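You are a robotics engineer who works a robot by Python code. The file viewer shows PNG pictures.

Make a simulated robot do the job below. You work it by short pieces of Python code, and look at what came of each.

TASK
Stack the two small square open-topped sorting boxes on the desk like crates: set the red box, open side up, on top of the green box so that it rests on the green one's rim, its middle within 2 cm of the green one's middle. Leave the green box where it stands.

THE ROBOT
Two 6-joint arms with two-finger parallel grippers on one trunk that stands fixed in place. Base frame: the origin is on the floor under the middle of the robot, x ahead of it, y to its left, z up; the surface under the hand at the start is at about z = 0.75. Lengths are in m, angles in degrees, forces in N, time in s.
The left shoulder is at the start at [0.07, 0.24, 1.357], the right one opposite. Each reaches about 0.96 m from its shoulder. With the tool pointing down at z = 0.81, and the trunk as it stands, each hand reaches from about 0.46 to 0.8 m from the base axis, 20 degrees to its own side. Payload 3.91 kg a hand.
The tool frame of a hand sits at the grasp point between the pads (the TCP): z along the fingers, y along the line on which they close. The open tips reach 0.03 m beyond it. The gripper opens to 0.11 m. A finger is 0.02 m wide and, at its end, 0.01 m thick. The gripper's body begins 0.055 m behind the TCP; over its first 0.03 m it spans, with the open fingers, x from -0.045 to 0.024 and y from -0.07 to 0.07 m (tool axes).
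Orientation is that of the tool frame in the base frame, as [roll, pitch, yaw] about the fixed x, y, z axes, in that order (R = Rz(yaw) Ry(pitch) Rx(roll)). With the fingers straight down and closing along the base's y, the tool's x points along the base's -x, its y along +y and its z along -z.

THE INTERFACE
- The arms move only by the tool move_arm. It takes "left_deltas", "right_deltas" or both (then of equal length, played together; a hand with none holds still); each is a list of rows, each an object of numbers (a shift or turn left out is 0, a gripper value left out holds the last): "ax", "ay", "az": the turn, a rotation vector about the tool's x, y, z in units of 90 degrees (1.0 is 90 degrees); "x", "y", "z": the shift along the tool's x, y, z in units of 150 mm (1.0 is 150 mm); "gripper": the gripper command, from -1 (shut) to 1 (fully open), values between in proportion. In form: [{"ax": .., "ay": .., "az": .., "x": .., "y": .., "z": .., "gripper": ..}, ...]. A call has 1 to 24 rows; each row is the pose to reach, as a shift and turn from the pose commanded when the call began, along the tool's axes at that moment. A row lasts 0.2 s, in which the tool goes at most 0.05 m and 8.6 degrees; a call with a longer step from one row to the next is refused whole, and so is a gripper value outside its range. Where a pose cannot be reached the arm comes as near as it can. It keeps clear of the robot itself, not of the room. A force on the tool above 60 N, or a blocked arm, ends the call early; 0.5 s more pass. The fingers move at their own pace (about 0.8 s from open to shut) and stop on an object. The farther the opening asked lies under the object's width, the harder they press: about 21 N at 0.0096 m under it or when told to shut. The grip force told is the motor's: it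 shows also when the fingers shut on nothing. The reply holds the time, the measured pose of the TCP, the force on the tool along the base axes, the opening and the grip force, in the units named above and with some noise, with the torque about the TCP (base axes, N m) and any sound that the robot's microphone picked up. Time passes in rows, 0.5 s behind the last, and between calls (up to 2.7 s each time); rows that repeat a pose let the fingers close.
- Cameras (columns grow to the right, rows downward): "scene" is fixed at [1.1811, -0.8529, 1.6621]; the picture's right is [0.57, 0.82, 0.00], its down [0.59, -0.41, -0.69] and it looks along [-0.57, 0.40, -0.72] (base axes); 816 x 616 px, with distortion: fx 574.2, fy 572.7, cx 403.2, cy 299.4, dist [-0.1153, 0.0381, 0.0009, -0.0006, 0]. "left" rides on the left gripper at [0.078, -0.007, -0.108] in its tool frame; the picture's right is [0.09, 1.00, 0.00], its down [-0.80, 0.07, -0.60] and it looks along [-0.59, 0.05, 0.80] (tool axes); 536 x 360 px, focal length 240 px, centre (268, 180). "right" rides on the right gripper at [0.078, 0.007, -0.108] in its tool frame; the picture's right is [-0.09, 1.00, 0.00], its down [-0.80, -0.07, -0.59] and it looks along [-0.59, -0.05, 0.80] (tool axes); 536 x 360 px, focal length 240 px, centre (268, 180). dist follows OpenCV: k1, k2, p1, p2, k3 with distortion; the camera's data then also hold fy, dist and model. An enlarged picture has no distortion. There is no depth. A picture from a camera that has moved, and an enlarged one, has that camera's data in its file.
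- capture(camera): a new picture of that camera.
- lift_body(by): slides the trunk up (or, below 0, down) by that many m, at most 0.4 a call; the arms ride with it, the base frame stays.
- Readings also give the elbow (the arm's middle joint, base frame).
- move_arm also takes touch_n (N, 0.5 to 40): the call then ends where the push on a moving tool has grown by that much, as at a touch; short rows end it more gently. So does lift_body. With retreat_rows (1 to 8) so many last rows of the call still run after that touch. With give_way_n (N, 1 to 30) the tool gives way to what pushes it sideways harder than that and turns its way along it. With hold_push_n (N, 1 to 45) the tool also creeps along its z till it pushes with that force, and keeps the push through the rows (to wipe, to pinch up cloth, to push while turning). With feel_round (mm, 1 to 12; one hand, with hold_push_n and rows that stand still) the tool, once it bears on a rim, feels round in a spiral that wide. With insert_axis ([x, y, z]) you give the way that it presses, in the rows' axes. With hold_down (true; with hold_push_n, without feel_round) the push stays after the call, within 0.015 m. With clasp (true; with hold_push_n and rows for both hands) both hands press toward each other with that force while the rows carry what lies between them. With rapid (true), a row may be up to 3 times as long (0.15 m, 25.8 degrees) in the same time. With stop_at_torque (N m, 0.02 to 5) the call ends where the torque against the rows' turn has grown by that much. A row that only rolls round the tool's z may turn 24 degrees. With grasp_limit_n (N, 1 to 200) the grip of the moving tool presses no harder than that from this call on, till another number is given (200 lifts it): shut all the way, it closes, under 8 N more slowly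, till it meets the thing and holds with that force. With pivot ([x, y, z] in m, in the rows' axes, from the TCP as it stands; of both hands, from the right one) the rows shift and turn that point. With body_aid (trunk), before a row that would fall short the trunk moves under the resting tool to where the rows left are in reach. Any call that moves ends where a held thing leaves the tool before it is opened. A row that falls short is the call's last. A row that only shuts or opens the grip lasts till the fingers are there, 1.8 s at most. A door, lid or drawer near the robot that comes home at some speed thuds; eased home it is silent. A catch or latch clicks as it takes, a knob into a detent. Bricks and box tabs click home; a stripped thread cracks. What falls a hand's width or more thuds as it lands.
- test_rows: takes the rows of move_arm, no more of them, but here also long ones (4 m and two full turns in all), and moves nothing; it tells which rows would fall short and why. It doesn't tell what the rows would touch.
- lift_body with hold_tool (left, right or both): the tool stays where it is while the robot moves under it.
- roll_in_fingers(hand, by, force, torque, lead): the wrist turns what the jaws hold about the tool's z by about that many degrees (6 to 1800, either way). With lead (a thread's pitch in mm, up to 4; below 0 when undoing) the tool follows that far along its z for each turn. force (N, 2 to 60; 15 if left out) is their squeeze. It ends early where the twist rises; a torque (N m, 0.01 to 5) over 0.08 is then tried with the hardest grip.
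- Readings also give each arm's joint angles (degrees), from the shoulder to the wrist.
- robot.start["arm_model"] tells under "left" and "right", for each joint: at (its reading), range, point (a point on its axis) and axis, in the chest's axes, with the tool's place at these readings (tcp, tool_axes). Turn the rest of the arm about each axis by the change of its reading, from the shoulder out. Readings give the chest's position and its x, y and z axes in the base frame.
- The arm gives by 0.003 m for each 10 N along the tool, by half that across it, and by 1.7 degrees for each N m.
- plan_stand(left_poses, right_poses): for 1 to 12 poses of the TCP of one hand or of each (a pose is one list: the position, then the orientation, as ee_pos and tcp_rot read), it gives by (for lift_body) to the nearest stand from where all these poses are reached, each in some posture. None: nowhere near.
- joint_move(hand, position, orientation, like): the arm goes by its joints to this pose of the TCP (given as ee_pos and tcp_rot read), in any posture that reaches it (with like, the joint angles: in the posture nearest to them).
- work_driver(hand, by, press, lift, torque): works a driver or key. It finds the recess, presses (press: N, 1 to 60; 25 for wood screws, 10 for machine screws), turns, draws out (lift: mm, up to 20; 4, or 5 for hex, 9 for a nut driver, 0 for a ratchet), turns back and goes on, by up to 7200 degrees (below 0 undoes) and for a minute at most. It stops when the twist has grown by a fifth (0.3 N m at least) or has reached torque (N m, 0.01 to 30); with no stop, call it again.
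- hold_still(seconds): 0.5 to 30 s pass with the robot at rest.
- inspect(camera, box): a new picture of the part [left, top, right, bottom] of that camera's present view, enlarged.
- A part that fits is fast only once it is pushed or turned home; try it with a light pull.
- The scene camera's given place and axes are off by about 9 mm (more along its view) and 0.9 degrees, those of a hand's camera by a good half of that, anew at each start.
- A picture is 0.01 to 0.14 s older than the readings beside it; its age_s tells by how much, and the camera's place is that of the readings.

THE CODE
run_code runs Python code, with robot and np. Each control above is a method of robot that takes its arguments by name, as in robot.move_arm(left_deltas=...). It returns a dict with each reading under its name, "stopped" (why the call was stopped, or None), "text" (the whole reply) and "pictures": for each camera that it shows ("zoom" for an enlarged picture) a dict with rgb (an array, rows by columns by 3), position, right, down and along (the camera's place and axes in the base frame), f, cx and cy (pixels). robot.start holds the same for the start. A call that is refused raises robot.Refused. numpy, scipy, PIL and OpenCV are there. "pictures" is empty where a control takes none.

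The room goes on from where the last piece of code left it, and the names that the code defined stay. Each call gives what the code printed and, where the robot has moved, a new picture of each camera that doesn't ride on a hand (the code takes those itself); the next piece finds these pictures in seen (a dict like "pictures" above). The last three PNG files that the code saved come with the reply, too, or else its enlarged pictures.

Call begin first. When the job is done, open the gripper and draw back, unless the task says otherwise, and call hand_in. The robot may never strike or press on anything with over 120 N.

Request:
begin()

```text
The code runs in /workdir/runs/start0.
time: 0.0
left_ee_pos: [0.7238, 0.2391, 0.9708]
left_tcp_rot: [180.0, -0.2, -179.9]
left_ft_force: [-0.7, 0.0, 0.8]
left_moment: [0.02, 0.0, 0.0]
left_width: 0.1099
left_grip_force: 0.2
left_joint angles: [44.4, 0.1, 0.0, 62.5, 0.2, -106.8, 0.0]
left_elbow: [0.3736, 0.2426, 1.078]
right_ee_pos: [0.2851, -0.8799, 0.9382]
right_tcp_rot: [179.8, -0.2, -180.0]
right_ft_force: [-0.5, 0.3, -0.6]
right_moment: [0.0, 0.01, -0.02]
right_width: 0.1099
right_grip_force: 0.0
right_joint angles: [-28.3, 81.3, 0.0, 52.4, 102.0, -62.7, -42.7]
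right_elbow: [0.0592, -0.6442, 1.2904]
trunk travel left (down, up): [-0.852, 0.088]
chest position: [0.003, -0.0032, 1.3563]
chest axes: [[1.0, 0.0, -0.0026], [0.0, 1.0, 0.0021], [0.0026, -0.0021, 1.0]]
at 0 s; pictures: scene
```

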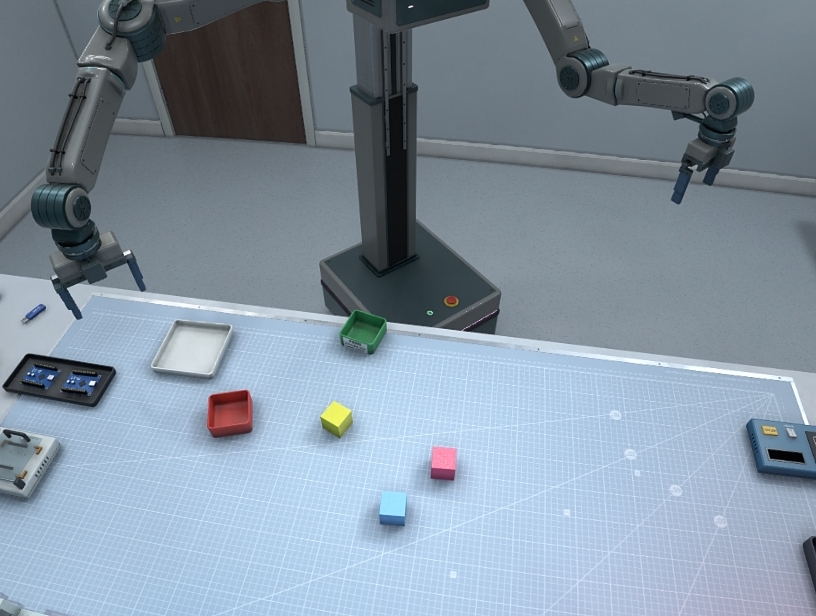

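```python
import cv2
from PIL import Image
print(robot.start.keys())
sc=robot.start['pictures']['scene']
print({k:v for k,v in sc.items() if k!='rgb'})
def ray(p,u,v):
    f=p['f'];fy=p.get('fy',f)
    if 'dist' in p and p['dist'] is not None:
        K=np.array([[f,0,p['cx']],[0,fy,p['cy']],[0,0,1.]])
        x,y=cv2.undistortPoints(np.array([[[u,v]]],float),K,np.array(p['dist'],float))[0,0]
    else:
        x=(u-p['cx'])/f;y=(v-p['cy'])/fy
    return np.array(p['position']), x*np.array(p['right'])+y*np.array(p['down'])+np.array(p['along'])
def onz(p,u,v,z):
    o,d=ray(p,u,v);return o+d*(z-o[2])/d[2]
for n,uv in dict(red=(230,412),green=(363,330),y=(337,419)).items(): print(n,onz(sc,*uv,0.77))
z1=robot.inspect(camera='scene',box=[180,365,280,455])
z2=robot.inspect(camera='scene',box=[315,290,415,380])
print(robot.start['arm_model'])
```

```text
dict_keys(['stopped', 'text', 'time', 'left_ee_pos', 'left_tcp_rot', 'left_ft_force', 'left_moment', 'left_width', 'left_grip_force', 'left_joint angles', 'left_elbow', 'right_ee_pos', 'right_tcp_rot', 'right_ft_force', 'right_moment', 'right_width', 'right_grip_force', 'right_joint angles', 'right_elbow', 'trunk travel left (down, up)', 'chest position', 'chest axes', 'pictures', 'arm_model'])
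{'position': array([ 1.1811, -0.8529,  1.6621]), 'right': array([0.5731, 0.8195, 0.    ]), 'down': array([ 0.5915, -0.4136, -0.6921]), 'along': array([-0.5672,  0.3967, -0.7218]), 'f': 574.2, 'cx': 403.2, 'cy': 299.4, 'fy': 572.7, 'dist': array([-0.1153,  0.0381,  0.0009, -0.0006,  0.    ]), 'model': 'radial', 'age_s': 0.076}
red [ 0.53297563 -0.78684726  0.77      ]
green [ 0.50423605 -0.48000403  0.77      ]
y [ 0.65704373 -0.63192035  0.77      ]
{'left': {'at': [44.38, 0.14, 0.0, 62.5, 0.17, -106.79, -0.03], 'range': [[-66.0, 170.0], [-23.0, 147.0], [0.0, 0.0], [2.0, 144.0], [-164.0, 164.0], [-115.0, 115.0], [-172.0, 172.0]], 'point': [[0.0665, 0.1687, 0.0005], [0.0665, 0.2429, 0.0004], [0.1527, 0.243, -0.0873], [0.3683, 0.2433, -0.2779], [0.4843, 0.2435, -0.2633], [0.7183, 0.2439, -0.1915], [0.7186, 0.2437, -0.2465]], 'axis': [[0.0, -1.0, 0.0021], [0.7128, 0.0015, 0.7013], [0.0, 0.0, 0.0], [0.0017, -1.0, 0.0004], [-0.9561, -0.0017, -0.2929], [0.0008, -1.0, 0.0033], [-0.0042, 0.0033, 1.0]], 'slides': [False, False, False, False, False, False, False], 'tcp': [0.7191, 0.2433, -0.3815], 'tool_axes': [[-1.0, -0.0003, -0.0042], [-0.0003, 1.0, -0.0033], [0.0042, -0.0033, -1.0]]}, 'right': {'at': [-28.32, 81.29, 0.0, 52.39, 101.95, -62.73, -42.69], 'range': [[-66.0, 170.0], [-23.0, 147.0], [0.0, 0.0], [2.0, 144.0], [-164.0, 164.0], [-115.0, 115.0], [-172.0, 172.0]], 'point': [[0.0665, -0.1629, 0.0012], [0.0665, -0.2371, 0.0014], [0.0577, -0.3587, -0.0148], [0.0548, -0.6425, -0.062], [0.1183, -0.7278, -0.1106], [0.2786, -0.8757, -0.2218], [0.2788, -0.8758, -0.2768]], 'axis': [[0.0, -1.0, 0.0021], [-0.8815, 0.001, 0.4722], [0.0, 0.0, 0.0], [0.4667, -0.1496, 0.8717], [0.6547, -0.6042, -0.4542], [-0.6784, -0.7347, -0.0005], [0.0036, -0.0027, -1.0]], 'slides': [False, False, False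, False, False, False, False], 'tcp': [0.2793, -0.8762, -0.4118], 'tool_axes': [[-1.0, 0.0004, -0.0036], [0.0005, 1.0, -0.0027], [0.0036, -0.0027, -1.0]]}}
at 0 s; pictures: 002_zoom.png, 003_zoom.png
```

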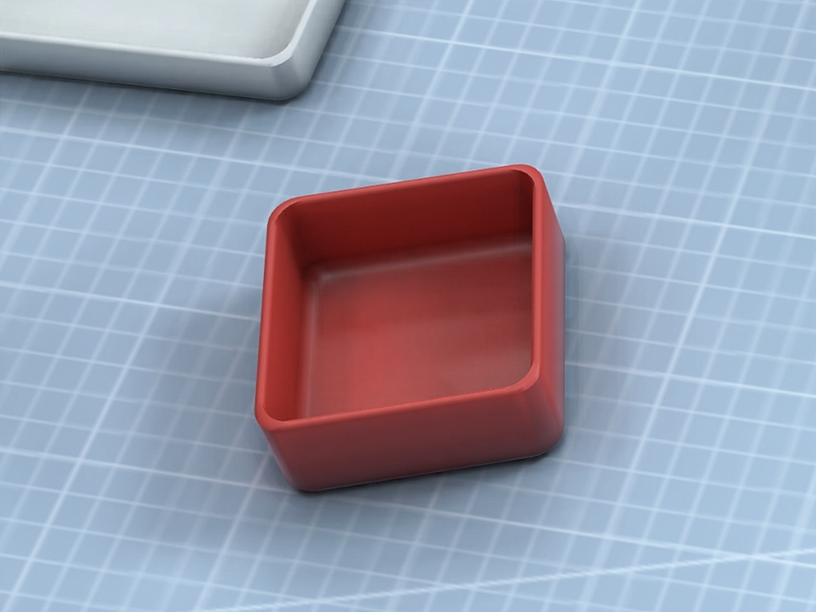

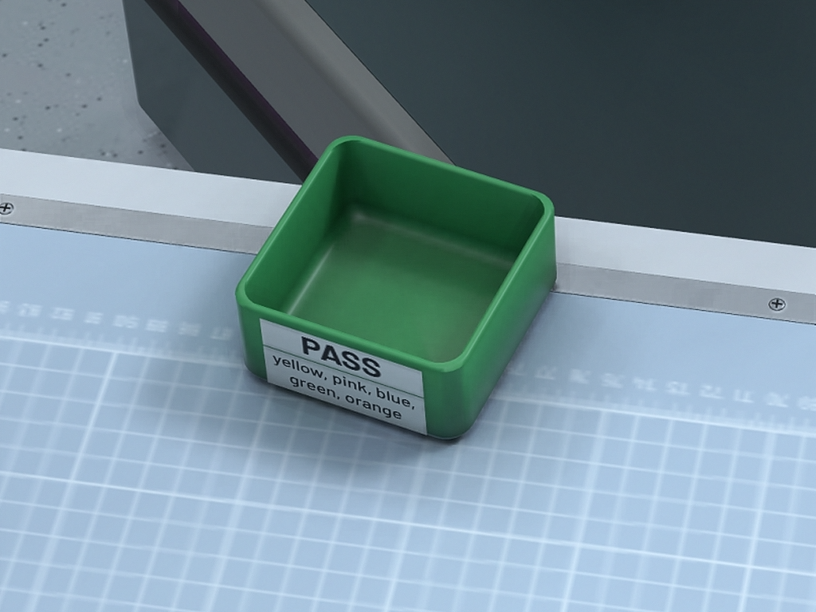

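```python
pr=z1['pictures']['zoom'];pg=z2['pictures']['zoom']
print({k:v for k,v in pr.items() if k!='rgb'})
rc=[(270,203),(541,158),(544,392),(251,432)]
gc=[(340,130),(559,197),(464,378),(230,300)]
for z in (0.78,0.79):
  for p,c in ((pr,rc),(pg,gc)):
    P=np.array([onz(p,*uv,z) for uv in c])
    print(P.round(4),P.mean(0).round(4))
    for i in range(4):
        d=P[(i+1)%4]-P[i];print(' ',np.linalg.norm(d).round(4),np.degrees(np.arctan2(d[1],d[0])).round(1))
r=robot.capture(camera='right')
Image.fromarray(r['pictures']['right']['rgb']).save('r.png')
```

```text
{'position': array([ 1.1811, -0.8529,  1.6621]), 'right': array([0.5731, 0.8195, 0.    ]), 'down': array([ 0.5915, -0.4136, -0.6921]), 'along': array([-0.5672,  0.3967, -0.7218]), 'f': 3757.5, 'cx': 1561.3, 'cy': -433.2, 'age_s': 0.076}
[[ 0.483  -0.8055  0.78  ]
 [ 0.5124 -0.737   0.78  ]
 [ 0.583  -0.7681  0.78  ]
 [ 0.5496 -0.8372  0.78  ]] [ 0.532 -0.787  0.78 ]
  0.0745 66.8
  0.0772 -23.7
  0.0768 -115.8
  0.0737 154.6
[[ 0.4532 -0.4675  0.78  ]
 [ 0.5152 -0.4274  0.78  ]
 [ 0.5582 -0.4897  0.78  ]
 [ 0.4932 -0.5305  0.78  ]] [ 0.5049 -0.4788  0.78  ]
  0.0738 32.9
  0.0757 -55.4
  0.0767 -147.8
  0.0747 122.4
[[ 0.4909 -0.8061  0.79  ]
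 [ 0.52   -0.7384  0.79  ]
 [ 0.5898 -0.7691  0.79  ]
 [ 0.5567 -0.8374  0.79  ]] [ 0.5393 -0.7877  0.79  ]
  0.0737 66.8
  0.0763 -23.7
  0.0759 -115.8
  0.0729 154.6
[[ 0.4614 -0.4718  0.79  ]
 [ 0.5227 -0.4322  0.79  ]
 [ 0.5653 -0.4938  0.79  ]
 [ 0.501  -0.5342  0.79  ]] [ 0.5126 -0.483   0.79  ]
  0.073 32.9
  0.0748 -55.4
  0.0759 -147.8
  0.0738 122.4
at 0 s; pictures: r.png
```

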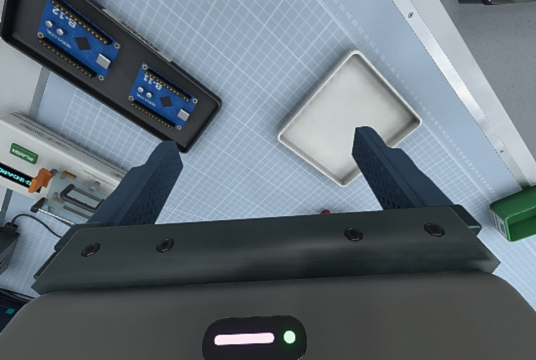

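```python
from scipy.spatial.transform import Rotation as Ro
last=robot.hold_still(seconds=0.5)
def pose(r=None):
    r=r or last
    return np.array(r['right_ee_pos']),Ro.from_euler('xyz',r['right_tcp_rot'],degrees=True)
def Rdown(yaw): return Ro.from_euler('z',yaw,degrees=True)*Ro.from_euler('xyz',[180,0,180],degrees=True)
cmd=list(pose())
def mkrows(p,R,step=0.03,astep=6,grip=None,n=None):
    p0,R0=cmd
    d=R0.inv().apply(np.array(p)-p0); rv=(R0.inv()*R).as_rotvec(degrees=True)
    n=n or int(max(1,np.ceil(np.linalg.norm(d)/step),np.ceil(np.linalg.norm(rv)/astep)))
    rows=[]
    for i in range(1,n+1):
        s=i/n
        row=dict(x=d[0]*s/.15,y=d[1]*s/.15,z=d[2]*s/.15,ax=rv[0]*s/90,ay=rv[1]*s/90,az=rv[2]*s/90)
        row={k:float(v) for k,v in row.items()}
        if grip is not None: row['gripper']=grip
        rows.append(row)
    return rows
def show(r):
    print({k:r[k] for k in ('stopped','time','right_ee_pos','right_tcp_rot','right_ft_force','right_moment','right_width','right_grip_force','right_joint angles')})
def go(p,R,step=0.03,astep=6,grip=None,n=None,**kw):
    global last,cmd
    rows=mkrows(p,R,step,astep,grip,n)
    last=robot.move_arm(right_deltas=rows,**kw)
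    if last['stopped']: cmd=list(pose()); print(last['text'])
    else: cmd=[np.array(p,float),R]
    show(last); return last
for p,y in (([0.535,-0.787,0.90],-24.5),([0.535,-0.787,0.785],-24.5),([0.51,-0.48,0.82],-57),([0.51,-0.48,0.92],-57)):
    print(robot.test_rows(right_deltas=mkrows(p,Rdown(y)))['text'])
```

```text
every row is in reach
right hand would fall short: row 9, 10, 11 (row 9: the arm is stretched; short by 0.025 m and 2.0 degrees; the last pose is in reach with the trunk moved by -0.1 m; with body_aid the robot looks for a place from which the rows are in reach)
every row is in reach
right hand would fall short: row 2, 3, 4 (row 2: the arm can't take that pose from this posture; short by 0.009 m and 1.0 degrees; another posture of the arm reaches the last pose; with body_aid the robot looks for a place from which the rows are in reach)
at 1 s; pictures: scene
```

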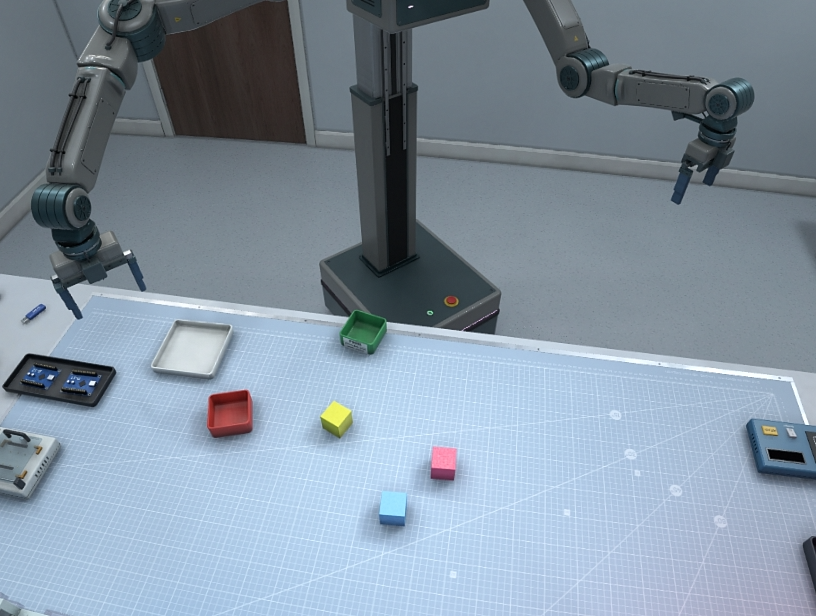

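```python
def P6(p,y): return [float(v) for v in list(p)+list(Rdown(y).as_euler('xyz',degrees=True))]
poses=[P6([0.535,-0.787,0.87],-24.5),P6([0.535,-0.787,0.78],-24.5),P6([0.51,-0.48,0.81],-57),P6([0.51,-0.48,0.89],-57)]
print(robot.plan_stand(right_poses=poses)['text'])
for uv in [(785,447),(793,379),(95,296),(816,376),(810,560)]: print(uv,onz(sc,*uv,0.75))
def proj(p,X):
    X=np.atleast_2d(X)-p['position']
    x=X@p['right'];y=X@p['down'];z=X@p['along']
    x=x/z;y=y/z
    if 'dist' in p:
        k1,k2,p1,p2,k3=p['dist'];r2=x*x+y*y;s=1+k1*r2+k2*r2*r2
        x,y=x*s+2*p1*x*y+p2*(r2+2*x*x),y*s+p1*(r2+2*y*y)+2*p2*x*y
    return np.c_[x*p['f']+p['cx'],y*p.get('fy',p['f'])+p['cy']]
print(proj(sc,[0.724,0.239,0.75]))
r=robot.capture(camera='left')
Image.fromarray(r['pictures']['left']['rgb']).save('l.png')
```

```text
by: -0.3
(785, 447) [1.1774767  0.00951628 0.75      ]
(793, 379) [1.10288348 0.17020844 0.75      ]
(95, 296) [ 0.05156053 -0.92218032  0.75      ]
(816, 376) [1.12882492 0.21877049 0.75      ]
(810, 560) [ 1.31688739 -0.14794816  0.75      ]
[[665.52156987 261.99832003]]
at 1 s; pictures: scene, l.png
```

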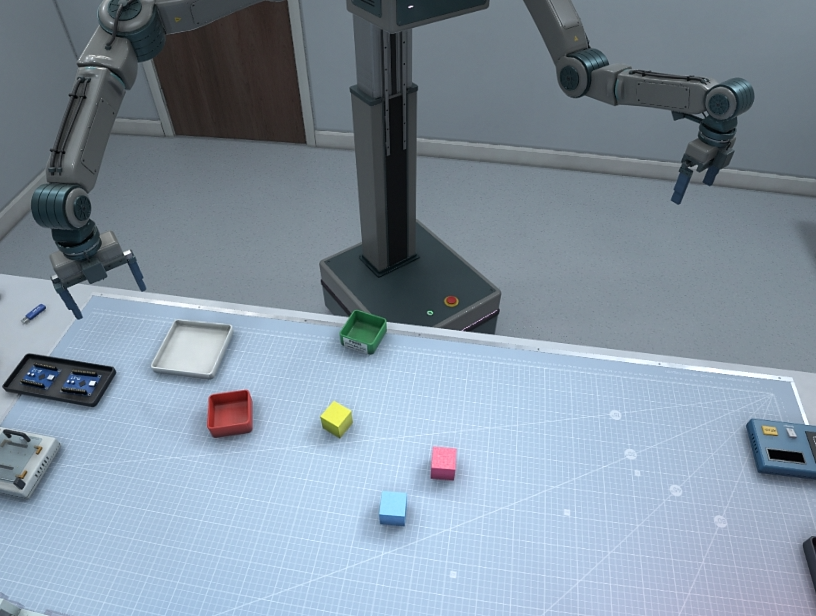

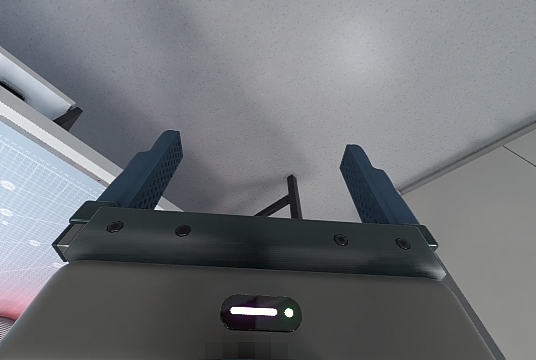

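```python
from scipy.optimize import least_squares
am=robot.start['arm_model']['right']
def fk(q,chest=None):
    T=np.eye(4);pts=[]
    for i in range(7):
        a=np.array(am['axis'][i],float);pt=np.array(am['point'][i])
        pts.append(T[:3,:3]@pt+T[:3,3])
        if np.linalg.norm(a)<.5: continue
        Rm=Ro.from_rotvec(a/np.linalg.norm(a)*np.radians(q[i]-am['at'][i])).as_matrix()
        M=np.eye(4);M[:3,:3]=Rm;M[:3,3]=pt-Rm@pt;T=T@M
    return T[:3,:3]@np.array(am['tcp'])+T[:3,3], T[:3,:3]@np.array(am['tool_axes']).T, np.array(pts)
C0=np.array(robot.start['chest position'])
idx=[0,1,3,4,5,6]
def ik(p,R,dz,q0):
    q=np.array(q0,float)
    def f(x):
        q[idx]=x;P,M,_=fk(q)
        return np.r_[(P+C0+[0,0,dz]-p)*10,(Ro.from_matrix(M)*R.inv()).as_rotvec()]
    s=least_squares(f,q[idx].copy());q[idx]=s.x
    return q.round(1),round(float(np.linalg.norm(s.fun)),3),(fk(q)[2][3]+C0+[0,0,dz]).round(3)
for dz in (0.05,0,-0.05,-0.1,-0.15,-0.2,-0.3):
    print(dz);q=am['at']
    for p,y in (([0.535,-0.787,0.88],-24.5),([0.535,-0.787,0.78],-24.5),([0.52,-0.63,0.87],-40),([0.51,-0.48,0.88],-57),([0.51,-0.48,0.82],-57)):
        r=ik(np.array(p),Rdown(y),dz,q);print('  ',p,r)
        if r[1]<.01 and r[0][3]>5:q=r[0]
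```

```text
0.05
   [0.535, -0.787, 0.88] (array([ 49.2,  43.3,   0. ,   6. ,  28.9, -61.3, -23.3]), 0.115, array([ 0.309, -0.522,  1.229]))
   [0.535, -0.787, 0.78] (array([ 40. ,  39.1,   0. ,   6. ,  33.5, -40.9, -22.3]), 0.405, array([ 0.29 , -0.499,  1.178]))
   [0.52, -0.63, 0.87] (array([ 18.1,  39.5,   0. ,  59.2,  37.5, -83.9,  20.9]), 0.0, array([ 0.187, -0.502,  1.114]))
   [0.51, -0.48, 0.88] (array([  9.9,  30.2,   0. ,  82.9,  29.9, -93.9,  53.4]), 0.0, array([ 0.151, -0.448,  1.063]))
   [0.51, -0.48, 0.82] (array([ 10.4,  26.8,   0. ,  73.9,  26.5, -86.2,  49.8]), 0.0, array([ 0.156, -0.426,  1.052]))
0
   [0.535, -0.787, 0.88] (array([ 54. ,  45. ,   0. ,   6. ,  26. , -70.4, -23.6]), 0.012, array([ 0.316, -0.53 ,  1.205]))
   [0.535, -0.787, 0.78] (array([ 44.5,  41.3,   0. ,   6. ,  31.5, -51.4, -22.9]), 0.243, array([ 0.3  , -0.511,  1.153]))
   [0.52, -0.63, 0.87] (array([ 17. ,  43. ,   0. ,  66.7,  40.7, -89.7,  24.3]), 0.0, array([ 0.177, -0.52 ,  1.077]))
   [0.51, -0.48, 0.88] (array([ 10.5,  33.3,   0. ,  89. ,  33.3, -99.9,  56.5]), 0.0, array([ 0.153, -0.466,  1.025]))
   [0.51, -0.48, 0.82] (array([  9.9,  29.7,   0. ,  81.5,  29.3, -92.7,  52.8]), 0.0, array([ 0.151, -0.444,  1.011]))
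-0.05
   [0.535, -0.787, 0.88] (array([ 43.3,  47.9,   0. ,  28.4,  32.9, -84.3, -16.5]), 0.0, array([ 0.273, -0.545,  1.122]))
   [0.535, -0.787, 0.78] (array([ 49.2,  43.3,   0. ,   6. ,  28.9, -61.3, -23.3]), 0.115, array([ 0.309, -0.522,  1.129]))
   [0.52, -0.63, 0.87] (array([ 17. ,  46.4,   0. ,  72.5,  44.1, -94.8,  27.4]), 0.0, array([ 0.172, -0.538,  1.044]))
   [0.51, -0.48, 0.88] (array([  12. ,   36.3,    0. ,   94.1,   37. , -105.5,   59.6]), 0.0, array([ 0.159, -0.484,  0.989]))
   [0.51, -0.48, 0.82] (array([ 10.3,  32.6,   0. ,  87.9,  32.6, -98.7,  55.9]), 0.0, array([ 0.152, -0.462,  0.972]))
-0.1
   [0.535, -0.787, 0.88] (array([ 41.4,  50.5,   0. ,  37.5,  35.4, -91.6, -13.3]), 0.0, array([ 0.257, -0.557,  1.076]))
   [0.535, -0.787, 0.78] (array([ 54. ,  45. ,   0. ,   6. ,  26. , -70.4, -23.6]), 0.012, array([ 0.316, -0.53 ,  1.105]))
   [0.52, -0.63, 0.87] (array([ 18. ,  49.8,   0. ,  77.2,  47.6, -99.6,  30.1]), 0.0, array([ 0.171, -0.554,  1.013]))
   [0.51, -0.48, 0.88] (array([  14.4,   39.3,    0. ,   98.2,   41.1, -110.9,   62.6]), 0.0, array([ 0.169, -0.5  ,  0.956]))
   [0.51, -0.48, 0.82] (array([  11.6,   35.7,    0. ,   93.2,   36.3, -104.4,   59. ]), 0.0, array([ 0.157, -0.48 ,  0.936]))
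-0.15
   [0.535, -0.787, 0.88] (array([ 42.1,  52.7,   0. ,  43.1,  36.6, -97.7, -11.4]), 0.0, array([ 0.251, -0.567,  1.038]))
   [0.535, -0.787, 0.78] (array([ 43.3,  47.9,   0. ,  28.4,  32.9, -84.3, -16.5]), 0.0, array([ 0.273, -0.545,  1.022]))
   [0.52, -0.63, 0.87] (array([  20. ,   52.9,    0. ,   80.7,   50.8, -104.4,   32.4]), 0.0, array([ 0.173, -0.568,  0.983]))
   [0.51, -0.48, 0.88] (array([  17.7,   41.9,    0. ,  101.4,   45.2, -116.2,   65.5]), 0.0, array([ 0.182, -0.515,  0.924]))
   [0.51, -0.48, 0.82] (array([  13.9,   38.7,    0. ,   97.5,   40.3, -109.8,   62. ]), 0.0, array([ 0.166, -0.497,  0.902]))
-0.2
   [0.535, -0.787, 0.88] (array([  44.7,   54.4,    0. ,   46.6,   36.4, -103.3,  -10.5]), 0.0, array([ 0.252, -0.574,  1.003]))
   [0.535, -0.787, 0.78] (array([ 41.4,  50.5,   0. ,  37.5,  35.4, -91.6, -13.3]), 0.0, array([ 0.257, -0.557,  0.976]))
   [0.52, -0.63, 0.87] (array([  23.1,   55.4,    0. ,   83.1,   53.4, -109.3,   34. ]), 0.0, array([ 0.18 , -0.578,  0.953]))
   [0.51, -0.48, 0.88] (array([  22. ,   44. ,    0. ,  103.6,   49.2, -121.6,   68.1]), 0.0, array([ 0.199, -0.526,  0.893]))
   [0.51, -0.48, 0.82] (array([  17. ,   41.4,    0. ,  100.9,   44.4, -115.1,   65. ]), 0.0, array([ 0.179, -0.512,  0.87 ]))
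-0.3
   [0.535, -0.787, 0.88] (array([-52.2, 124.4,   0. ,  48.8, 147.1, -68.7, -11.3]), 0.0, array([ 0.264, -0.579,  1.185]))
   [0.535, -0.787, 0.78] (array([-66.5, 125.6,   0. ,  46.6, 157.9, -59.7, -15.9]), 0.0, array([ 0.296, -0.574,  1.136]))
   [0.52, -0.63, 0.87] (array([-33.2, 122.3,   0. ,  85. , 125. , -59.8,  35.1]), 0.0, array([ 0.206, -0.586,  1.231]))
   [0.51, -0.48, 0.88] (array([-30.8, 134.4,   0. , 105.1, 126.3, -49.5,  71. ]), 0.0, array([ 0.233, -0.533,  1.295]))
   [0.51, -0.48, 0.82] (array([-39. , 134.9,   0. , 104.7, 124.2, -41.7,  72.5]), 0.0, array([ 0.267, -0.53 ,  1.271]))
at 1 s; pictures: none, as the robot has not moved
```

```python
go([0.535,-0.787,0.92],Rdown(-24.5))
views=[]
def snap(name):
    global last
    r=robot.capture(camera='right');p=r['pictures']['right']
    views.append((name,p,pose(r) if 'right_ee_pos' in r else pose()))
    Image.fromarray(p['rgb']).resize((1072,720),Image.BICUBIC).save(name+'.png')
    return p
p=snap('red0');print({k:v for k,v in p.items() if k!='rgb'});print(last['text'])
```

```text
{'stopped': None, 'time': 3.8, 'right_ee_pos': [0.5322, -0.7856, 0.9237], 'right_tcp_rot': [-179.6, 0.0, 155.5], 'right_ft_force': [0.8, 0.3, -0.1], 'right_moment': [0.01, -0.01, 0.0], 'right_width': 0.1099, 'right_grip_force': 0.0, 'right_joint angles': [39.9, 48.6, 0.0, 32.8, 35.1, -85.1, -14.7]}
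{'position': array([ 0.4645, -0.7467,  1.0316]), 'right': array([ 0.4926,  0.8702, -0.0048]), 'down': array([ 0.7002, -0.393 ,  0.5959]), 'along': array([ 0.5166, -0.2969, -0.803 ]), 'f': 240.5, 'cx': 268.0, 'cy': 180.0, 'age_s': 0.072}
time: 3.8
left_ee_pos: [0.7243, 0.2382, 0.971]
left_tcp_rot: [180.0, -0.2, -179.9]
left_ft_force: [-0.5, -0.4, 0.1]
left_moment: [0.0, 0.01, 0.01]
left_width: 0.1099
left_grip_force: 0.1
left_joint angles: [44.3, 0.0, 0.0, 62.8, 0.0, -107.0, 0.0]
left_elbow: [0.3687, 0.2404, 1.08]
right_ee_pos: [0.5322, -0.7856, 0.9237]
right_tcp_rot: [-179.6, 0.0, 155.5]
right_ft_force: [0.8, 0.3, -0.1]
right_moment: [0.01, -0.01, 0.0]
right_width: 0.1099
right_grip_force: 0.0
right_joint angles: [39.9, 48.6, 0.0, 32.8, 35.1, -85.1, -14.7]
right_elbow: [0.259, -0.5461, 1.1607]
right joints allow a turn about the tool's z of: [180.0, -150.0]
trunk travel left (down, up): [-0.852, 0.088]
chest position: [0.0037, -0.0035, 1.3566]
chest axes: [[1.0, 0.0001, -0.0031], [-0.0001, 1.0, 0.0018], [0.0031, -0.0018, 1.0]]
at 4 s; pictures: scene, red0.png
```

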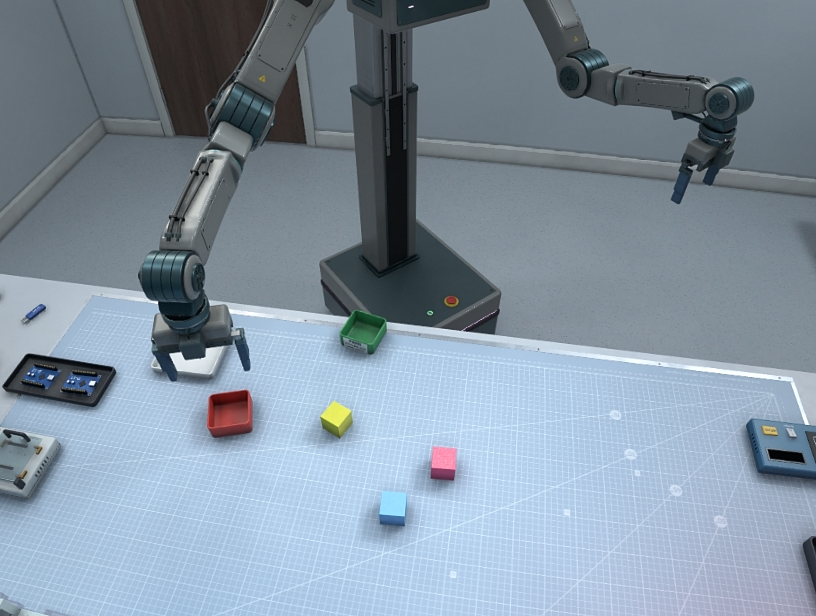

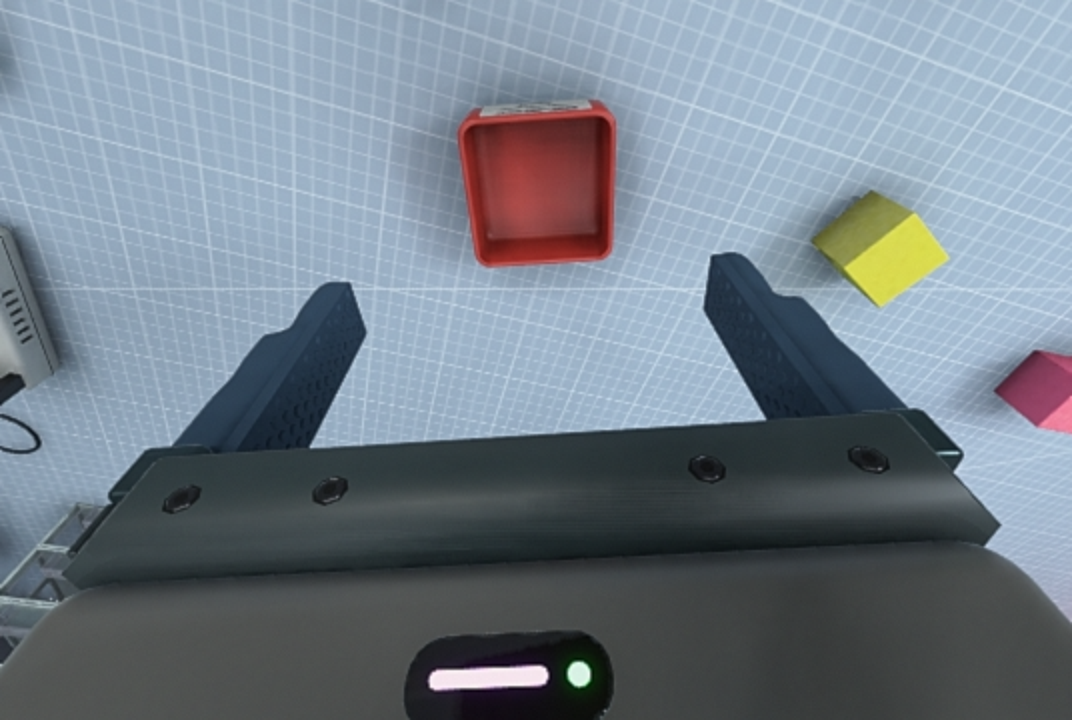

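```python
def zsnap(name,box,cam='right'):
    global last
    r=robot.inspect(camera=cam,box=[int(b) for b in box]);p=r['pictures']['zoom']
    h=robot.hold_still(seconds=0.5);last=h
    views.append((name,p,pose(h),cam))
    Image.fromarray(p['rgb']).save(name+'.png')
    print(name,p['rgb'].shape,p['position'],p['f'],pose(h)[0],h['right_tcp_rot'])
    return p
views=[]
zsnap('red0',[200,35,340,145])
go([0.53,-0.63,0.90],Rdown(-40))
go([0.512,-0.482,0.89],Rdown(-57))
robot.hold_still(seconds=0.5)
zsnap('green0',[190,25,350,165])
```

```text
red0 (360, 536, 3) [ 0.4645 -0.7467  1.0316] 787.0 [ 0.5323 -0.7855  0.9233] [-179.6, 0.0, 155.5]
{'stopped': None, 'time': 6.0, 'right_ee_pos': [0.5268, -0.6279, 0.9031], 'right_tcp_rot': [179.9, 0.5, 140.1], 'right_ft_force': [-0.6, 0.1, -0.7], 'right_moment': [0.02, 0.01, -0.01], 'right_width': 0.1099, 'right_grip_force': 0.1, 'right_joint angles': [17.0, 45.4, 0.0, 71.8, 42.8, -93.1, 27.1]}
{'stopped': None, 'time': 7.6, 'right_ee_pos': [0.5092, -0.4796, 0.8925], 'right_tcp_rot': [-179.9, 0.6, 123.1], 'right_ft_force': [0.3, 0.1, 0.2], 'right_moment': [0.0, 0.02, 0.01], 'right_width': 0.1099, 'right_grip_force': 0.1, 'right_joint angles': [10.2, 34.6, 0.0, 91.9, 34.1, -101.3, 57.9]}
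green0 (360, 536, 3) [ 0.4736 -0.4101  0.9998] 618.4 [ 0.5094 -0.4795  0.8928] [-180.0, 0.6, 123.1]
at 9 s; pictures: scene, red0.png, green0.png
```

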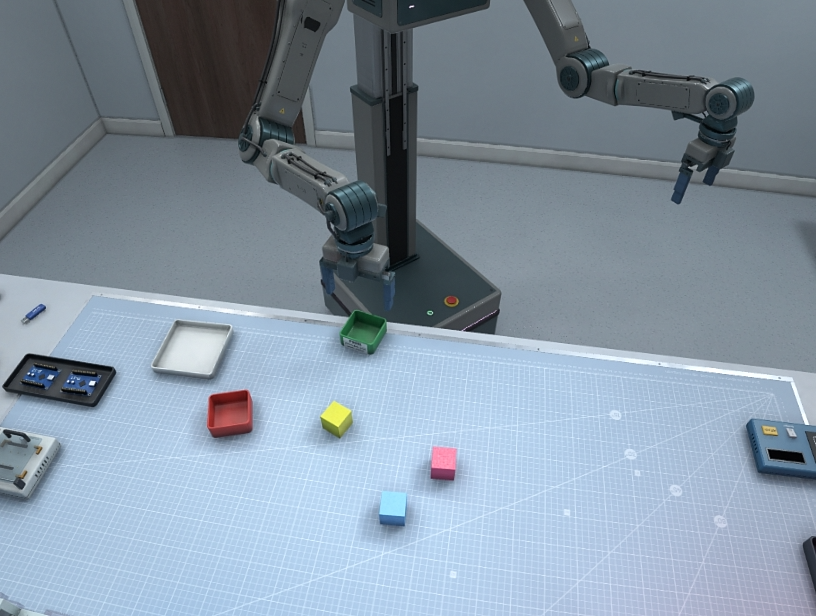

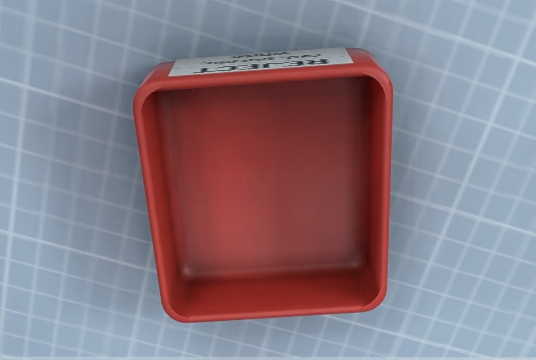

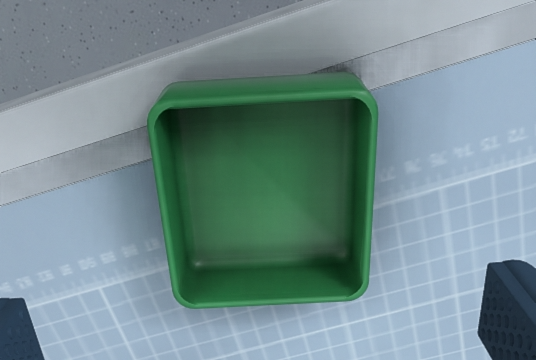

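```python
cmd=list(pose())
def autoz(name,c,a=0.06,zs=(0.75,0.79)):
    p=robot.capture(camera='right')['pictures']['right']
    X=np.array([[c[0]+a*np.cos(t),c[1]+a*np.sin(t),z] for t in np.linspace(0,6.28,16) for z in zs])
    uv=proj(p,X);lo=np.maximum(uv.min(0),0);hi=np.minimum(uv.max(0),[535,359])
    return zsnap(name,[lo[0],lo[1],hi[0],hi[1]])
G=np.array([0.51,-0.48])
def ex(y): return np.array([np.cos(np.radians(y)),np.sin(np.radians(y)),0])
for i,(p,y) in enumerate([(np.array([0.51,-0.48,0.85]),-57),(np.array([0.51,-0.48,0.89])-0.05*ex(-57),-57),(np.array([0.51,-0.48,0.88]),0),(np.array([0.51,-0.48,0.87]),33),(np.array([0.51,-0.48,0.88]),-100)]):
    t=robot.test_rows(right_deltas=mkrows(p,Rdown(y),astep=8))['text']
    if 'every row' not in t: print(t);continue
    go(p,Rdown(y),astep=8);last=robot.hold_still(seconds=0.5)
    autoz('green%d'%(i+1),G)
ims=[v[1]['rgb'] for v in views[1:]]
while len(ims)%2: ims.append(np.zeros_like(ims[0]))
Image.fromarray(np.vstack([np.hstack(ims[i:i+2]) for i in range(0,len(ims),2)])).save('all.png')
```

```text
{'stopped': None, 'time': 9.4, 'right_ee_pos': [0.5088, -0.4809, 0.8497], 'right_tcp_rot': [180.0, -0.2, 123.2], 'right_ft_force': [0.2, -0.2, 0.2], 'right_moment': [0.01, -0.02, 0.02], 'right_width': 0.1099, 'right_grip_force': 0.1, 'right_joint angles': [9.5, 32.2, 0.0, 86.6, 32.1, -96.4, 55.0]}
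green1 (360, 536, 3) [ 0.4739 -0.4126  0.9557] 537.7 [ 0.5085 -0.4806  0.8496] [179.9, -0.2, 123.2]
{'stopped': None, 'time': 12.4, 'right_ee_pos': [0.4842, -0.4401, 0.8894], 'right_tcp_rot': [179.8, -0.3, 123.1], 'right_ft_force': [0.2, 0.1, -0.2], 'right_moment': [0.02, 0.0, -0.01], 'right_width': 0.1099, 'right_grip_force': 0.1, 'right_joint angles': [6.1, 32.2, 0.0, 98.8, 33.2, -103.3, 61.7]}
green2 (360, 536, 3) [ 0.4468 -0.3719  0.9975] 733.7 [ 0.4841 -0.4411  0.8897] [179.7, -0.3, 123.1]
{'stopped': None, 'time': 15.7, 'right_ee_pos': [0.5088, -0.4807, 0.8792], 'right_tcp_rot': [179.6, -0.3, -179.9], 'right_ft_force': [-0.2, -0.5, 0.7], 'right_moment': [0.0, 0.02, 0.01], 'right_width': 0.1099, 'right_grip_force': 0.0, 'right_joint angles': [10.2, 34.0, 0.0, 89.7, 34.3, -100.1, -0.1]}
green3 (360, 536, 3) [ 0.4338 -0.4768  0.9867] 597.1 [ 0.5089 -0.4806  0.8791] [179.6, -0.3, 180.0]
{'stopped': None, 'time': 18.3, 'right_ee_pos': [0.509, -0.4816, 0.8686], 'right_tcp_rot': [180.0, 0.1, -147.0], 'right_ft_force': [-1.0, 0.5, -0.1], 'right_moment': [-0.01, 0.01, -0.01], 'right_width': 0.1099, 'right_grip_force': 0.0, 'right_joint angles': [9.8, 33.4, 0.0, 88.8, 33.3, -98.6, -33.6]}
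green4 (360, 536, 3) [ 0.4407 -0.5188  0.9765] 585.0 [ 0.5089 -0.4817  0.8686] [180.0, 0.1, -147.1]
{'stopped': None, 'time': 23.3, 'right_ee_pos': [0.5109, -0.4814, 0.8792], 'right_tcp_rot': [-179.9, -0.2, 80.0], 'right_ft_force': [-0.3, -0.2, 0.3], 'right_moment': [0.05, 0.01, -0.03], 'right_width': 0.1099, 'right_grip_force': 0.1, 'right_joint angles': [10.2, 34.0, 0.0, 89.8, 34.2, -99.8, 100.0]}
green5 (360, 536, 3) [ 0.5323 -0.4078  0.9882] 601.2 [ 0.5111 -0.4817  0.8795] [-179.8, -0.3, 80.0]
at 24 s; pictures: scene, green4.png, green5.png, all.png
```

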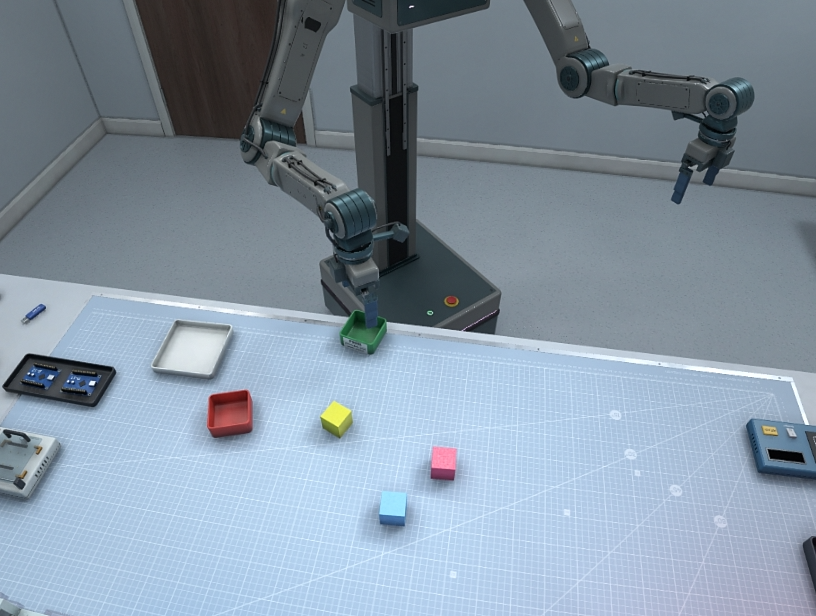

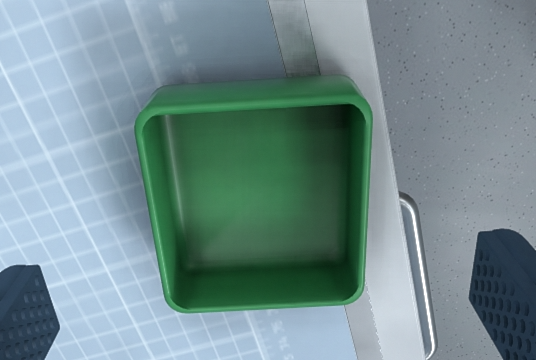

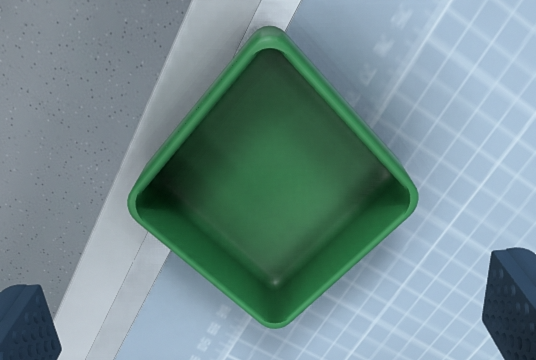

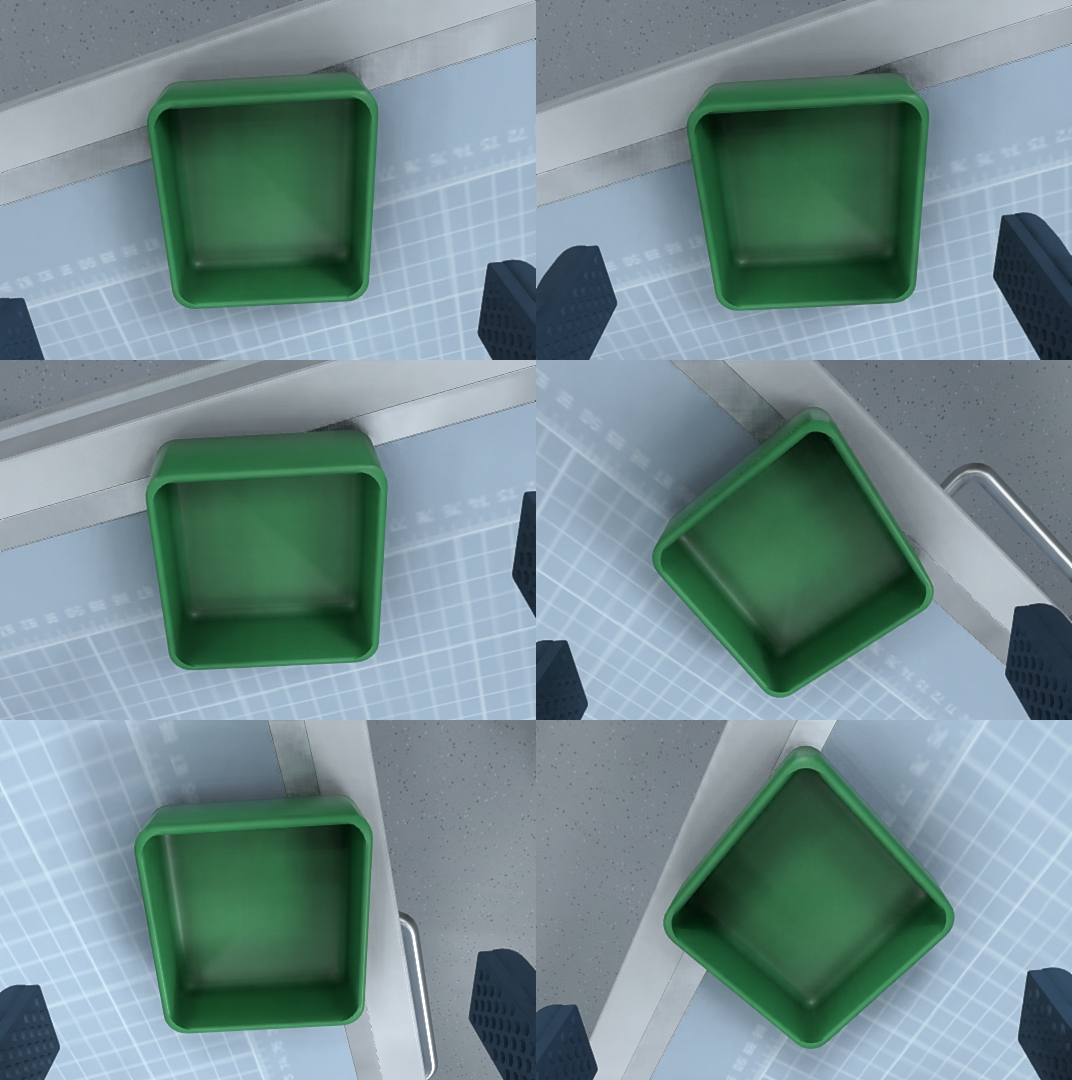

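```python
def mask(rgb,col):
    a=cv2.GaussianBlur(rgb,(0,0),0.8).astype(float);R,Gc,B=a[...,0],a[...,1],a[...,2]
    m=((Gc-np.maximum(R,B))>14) if col=='g' else ((R-np.maximum(Gc,B))>22)
    m=cv2.morphologyEx(m.astype(np.uint8),cv2.MORPH_OPEN,np.ones((3,3),np.uint8))
    n,l,s,_=cv2.connectedComponentsWithStats(m);return l==(1+np.argmax(s[1:,4]))
ang=np.linspace(0,2*np.pi,72,endpoint=False);D=np.c_[np.cos(ang),np.sin(ang)]
def supp(rgb,col):
    y,x=np.nonzero(mask(rgb,col));return (np.c_[x,y]@D.T).max(0)+0.4
def ring(cx,cy,yaw,a,r,z,n=10):
    P=[]
    for k,(sx,sy) in enumerate(((1,1),(-1,1),(-1,-1),(1,-1))):
        t=np.linspace(0,np.pi/2,n)+k*np.pi/2
        P.append(np.c_[sx*(a-r)+r*np.cos(t),sy*(a-r)+r*np.sin(t)])
    P=np.vstack(P);c,s=np.cos(np.radians(yaw)),np.sin(np.radians(yaw))
    return np.c_[cx+c*P[:,0]-s*P[:,1],cy+s*P[:,0]+c*P[:,1],np.full(len(P),z)]
def corr(p,e):
    M=np.c_[p['right'],p['down'],p['along']];M2=M@Ro.from_rotvec(e[3:6],degrees=True).as_matrix()
    q=dict(p);q['position']=p['position']+M@(np.array(e[:3])/1000);q['right'],q['down'],q['along']=M2.T
    return q
gv=[v for v in views if v[0].startswith('green')];S=[supp(v[1]['rgb'],'g') for v in gv]
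def model(b): return np.vstack([ring(b[0]/1e3,b[1]/1e3,b[2],b[3]/1e3,b[4]/1e3,b[5]/1e3),ring(b[0]/1e3,b[1]/1e3,b[2],b[3]/1e3,b[4]/1e3,b[6]/1e3)])
def res(x):
    X=model(x[:7]);e=x[7:13];out=[]
    for i,(v,s) in enumerate(zip(gv,S)):
        pe=x[13+3*i:16+3*i]
        out.append(((proj(corr(v[1],e),X+pe/1e3)@D.T).max(0)-s)/2);out.append(pe/0.4)
    return np.concatenate(out+[e[:3]/3,e[3:]/0.4])
x0=np.r_[510,-480,-57,37,7,785,750,np.zeros(6+3*len(gv))]
s=least_squares(res,x0,loss='soft_l1');print(s.x.round(2),np.std(s.fun));gx=s.x.copy();E=gx[7:13]
print(np.sqrt(np.diag(np.linalg.inv(s.jac.T@s.jac)))[:13].round(2))
ims=[]
for i,v in enumerate(gv):
    im=v[1]['rgb'].copy()
    uv=proj(corr(v[1],E),model(gx)+gx[13+3*i:16+3*i]/1e3)
    for h in (uv[:40],uv[40:]): cv2.polylines(im,[np.round(h*16).astype(np.int32)],True,(255,0,0),1,cv2.LINE_AA,4)
    ims.append(im)
Image.fromarray(np.vstack([np.hstack(ims[i:i+2]) for i in range(0,len(ims),2)])).save('all.png')
```

```text
[ 5.1441e+02 -4.7960e+02 -5.8220e+01  3.8800e+01  8.5600e+00  7.7690e+02
  7.5070e+02  3.2000e-01  1.2100e+00  1.4800e+00  6.2000e-01  7.2000e-01
 -2.5000e-01 -1.0000e-02  6.0000e-01  8.0000e-02  3.4000e-01  3.0000e-02
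 -1.6000e-01 -3.9000e-01 -7.9000e-01 -9.0000e-02  4.2000e-01 -1.1800e+00
 -3.7000e-01 -5.5000e-01  2.8000e-01  7.0000e-02  6.0000e-02  1.6000e-01
  8.0000e-01] 0.48083735069983496
[0.4  0.37 0.51 0.51 0.42 4.37 4.57 1.24 2.39 2.96 0.31 0.37 0.42]
at 24 s; pictures: all.png
```

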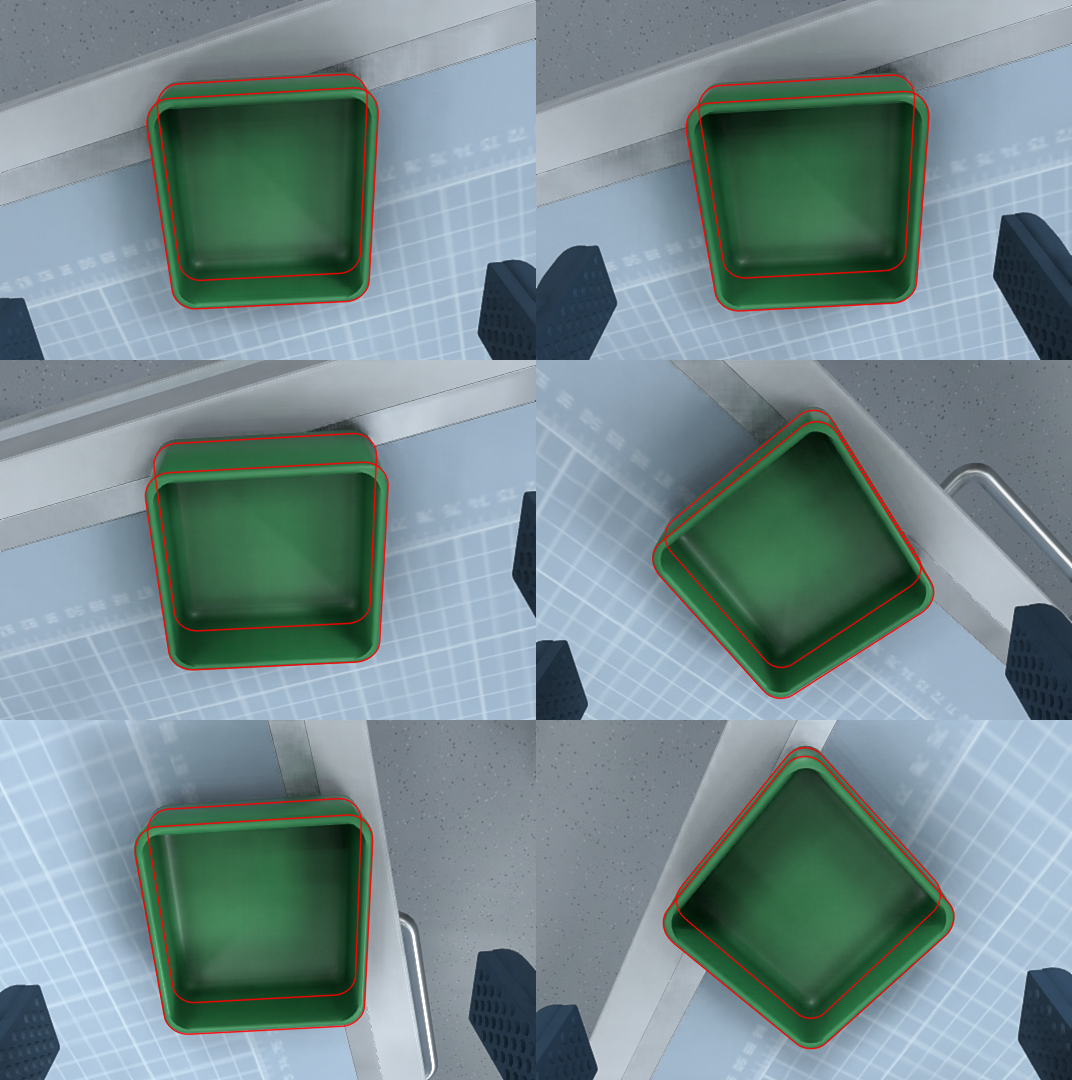

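```python
cmd=list(pose())
go([0.53,-0.62,0.92],Rdown(-45),astep=8)
go([0.535,-0.785,0.99],Rdown(-24.5))
last=robot.lift_body(by=-0.08);print(last['text']);cmd=list(pose())
Rc=np.array([0.538,-0.787])
autoz('red1',Rc)
last=robot.lift_body(by=-0.07);last=robot.hold_still(seconds=0.5);show(last);cmd=list(pose())
autoz('red2',Rc)
```

```text
{'stopped': None, 'time': 26.3, 'right_ee_pos': [0.5279, -0.6206, 0.9194], 'right_tcp_rot': [179.9, -0.2, 135.0], 'right_ft_force': [0.0, -0.9, 0.8], 'right_moment': [0.02, 0.03, 0.01], 'right_width': 0.1099, 'right_grip_force': 0.1, 'right_joint angles': [17.7, 45.7, 0.0, 73.8, 43.4, -95.9, 33.5]}
{'stopped': None, 'time': 28.2, 'right_ee_pos': [0.5333, -0.785, 0.9897], 'right_tcp_rot': [-180.0, -0.1, 155.5], 'right_ft_force': [0.1, 0.5, -0.4], 'right_moment': [0.02, 0.01, 0.0], 'right_width': 0.1099, 'right_grip_force': 0.0, 'right_joint angles': [38.9, 52.1, 0.0, 42.6, 37.9, -94.0, -11.1]}
time: 29.9
left_ee_pos: [0.7248, 0.239, 0.8928]
left_tcp_rot: [180.0, -0.2, -179.9]
left_ft_force: [0.0, 0.2, -0.4]
left_moment: [0.0, 0.02, 0.04]
left_width: 0.1099
left_grip_force: 0.0
left_joint angles: [44.3, 0.1, 0.0, 63.0, 0.1, -107.1, 0.0]
left_elbow: [0.373, 0.24, 0.9961]
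right_ee_pos: [0.5329, -0.7851, 0.9104]
right_tcp_rot: [-179.9, -0.1, 155.5]
right_ft_force: [-0.6, -0.1, 0.3]
right_moment: [-0.01, 0.0, -0.04]
right_width: 0.1099
right_grip_force: 0.0
right_joint angles: [39.0, 52.0, 0.0, 42.6, 37.9, -94.0, -11.1]
right_elbow: [0.2436, -0.563, 1.0918]
trunk travel left (down, up): [-0.772, 0.168]
chest position: [0.0038, -0.0019, 1.276]
chest axes: [[1.0, 0.0, -0.003], [0.0, 1.0, 0.0016], [0.003, -0.0016, 1.0]]
red1 (360, 536, 3) [ 0.4657 -0.7483  1.018 ] 671.1 [ 0.5339 -0.7839  0.9097] [-179.9, -0.1, 155.6]
{'stopped': None, 'time': 32.5, 'right_ee_pos': [0.5332, -0.7835, 0.8394], 'right_tcp_rot': [-179.9, -0.1, 155.7], 'right_ft_force': [-1.2, -0.2, 0.4], 'right_moment': [0.0, 0.0, 0.03], 'right_width': 0.1099, 'right_grip_force': 0.1, 'right_joint angles': [39.1, 52.0, 0.0, 42.5, 37.7, -94.0, -11.2]}
red2 (360, 536, 3) [ 0.4667 -0.747   0.9476] 534.4 [ 0.5332 -0.7836  0.8392] [-179.9, -0.2, 155.7]
at 33 s; pictures: scene, red1.png, red2.png
```

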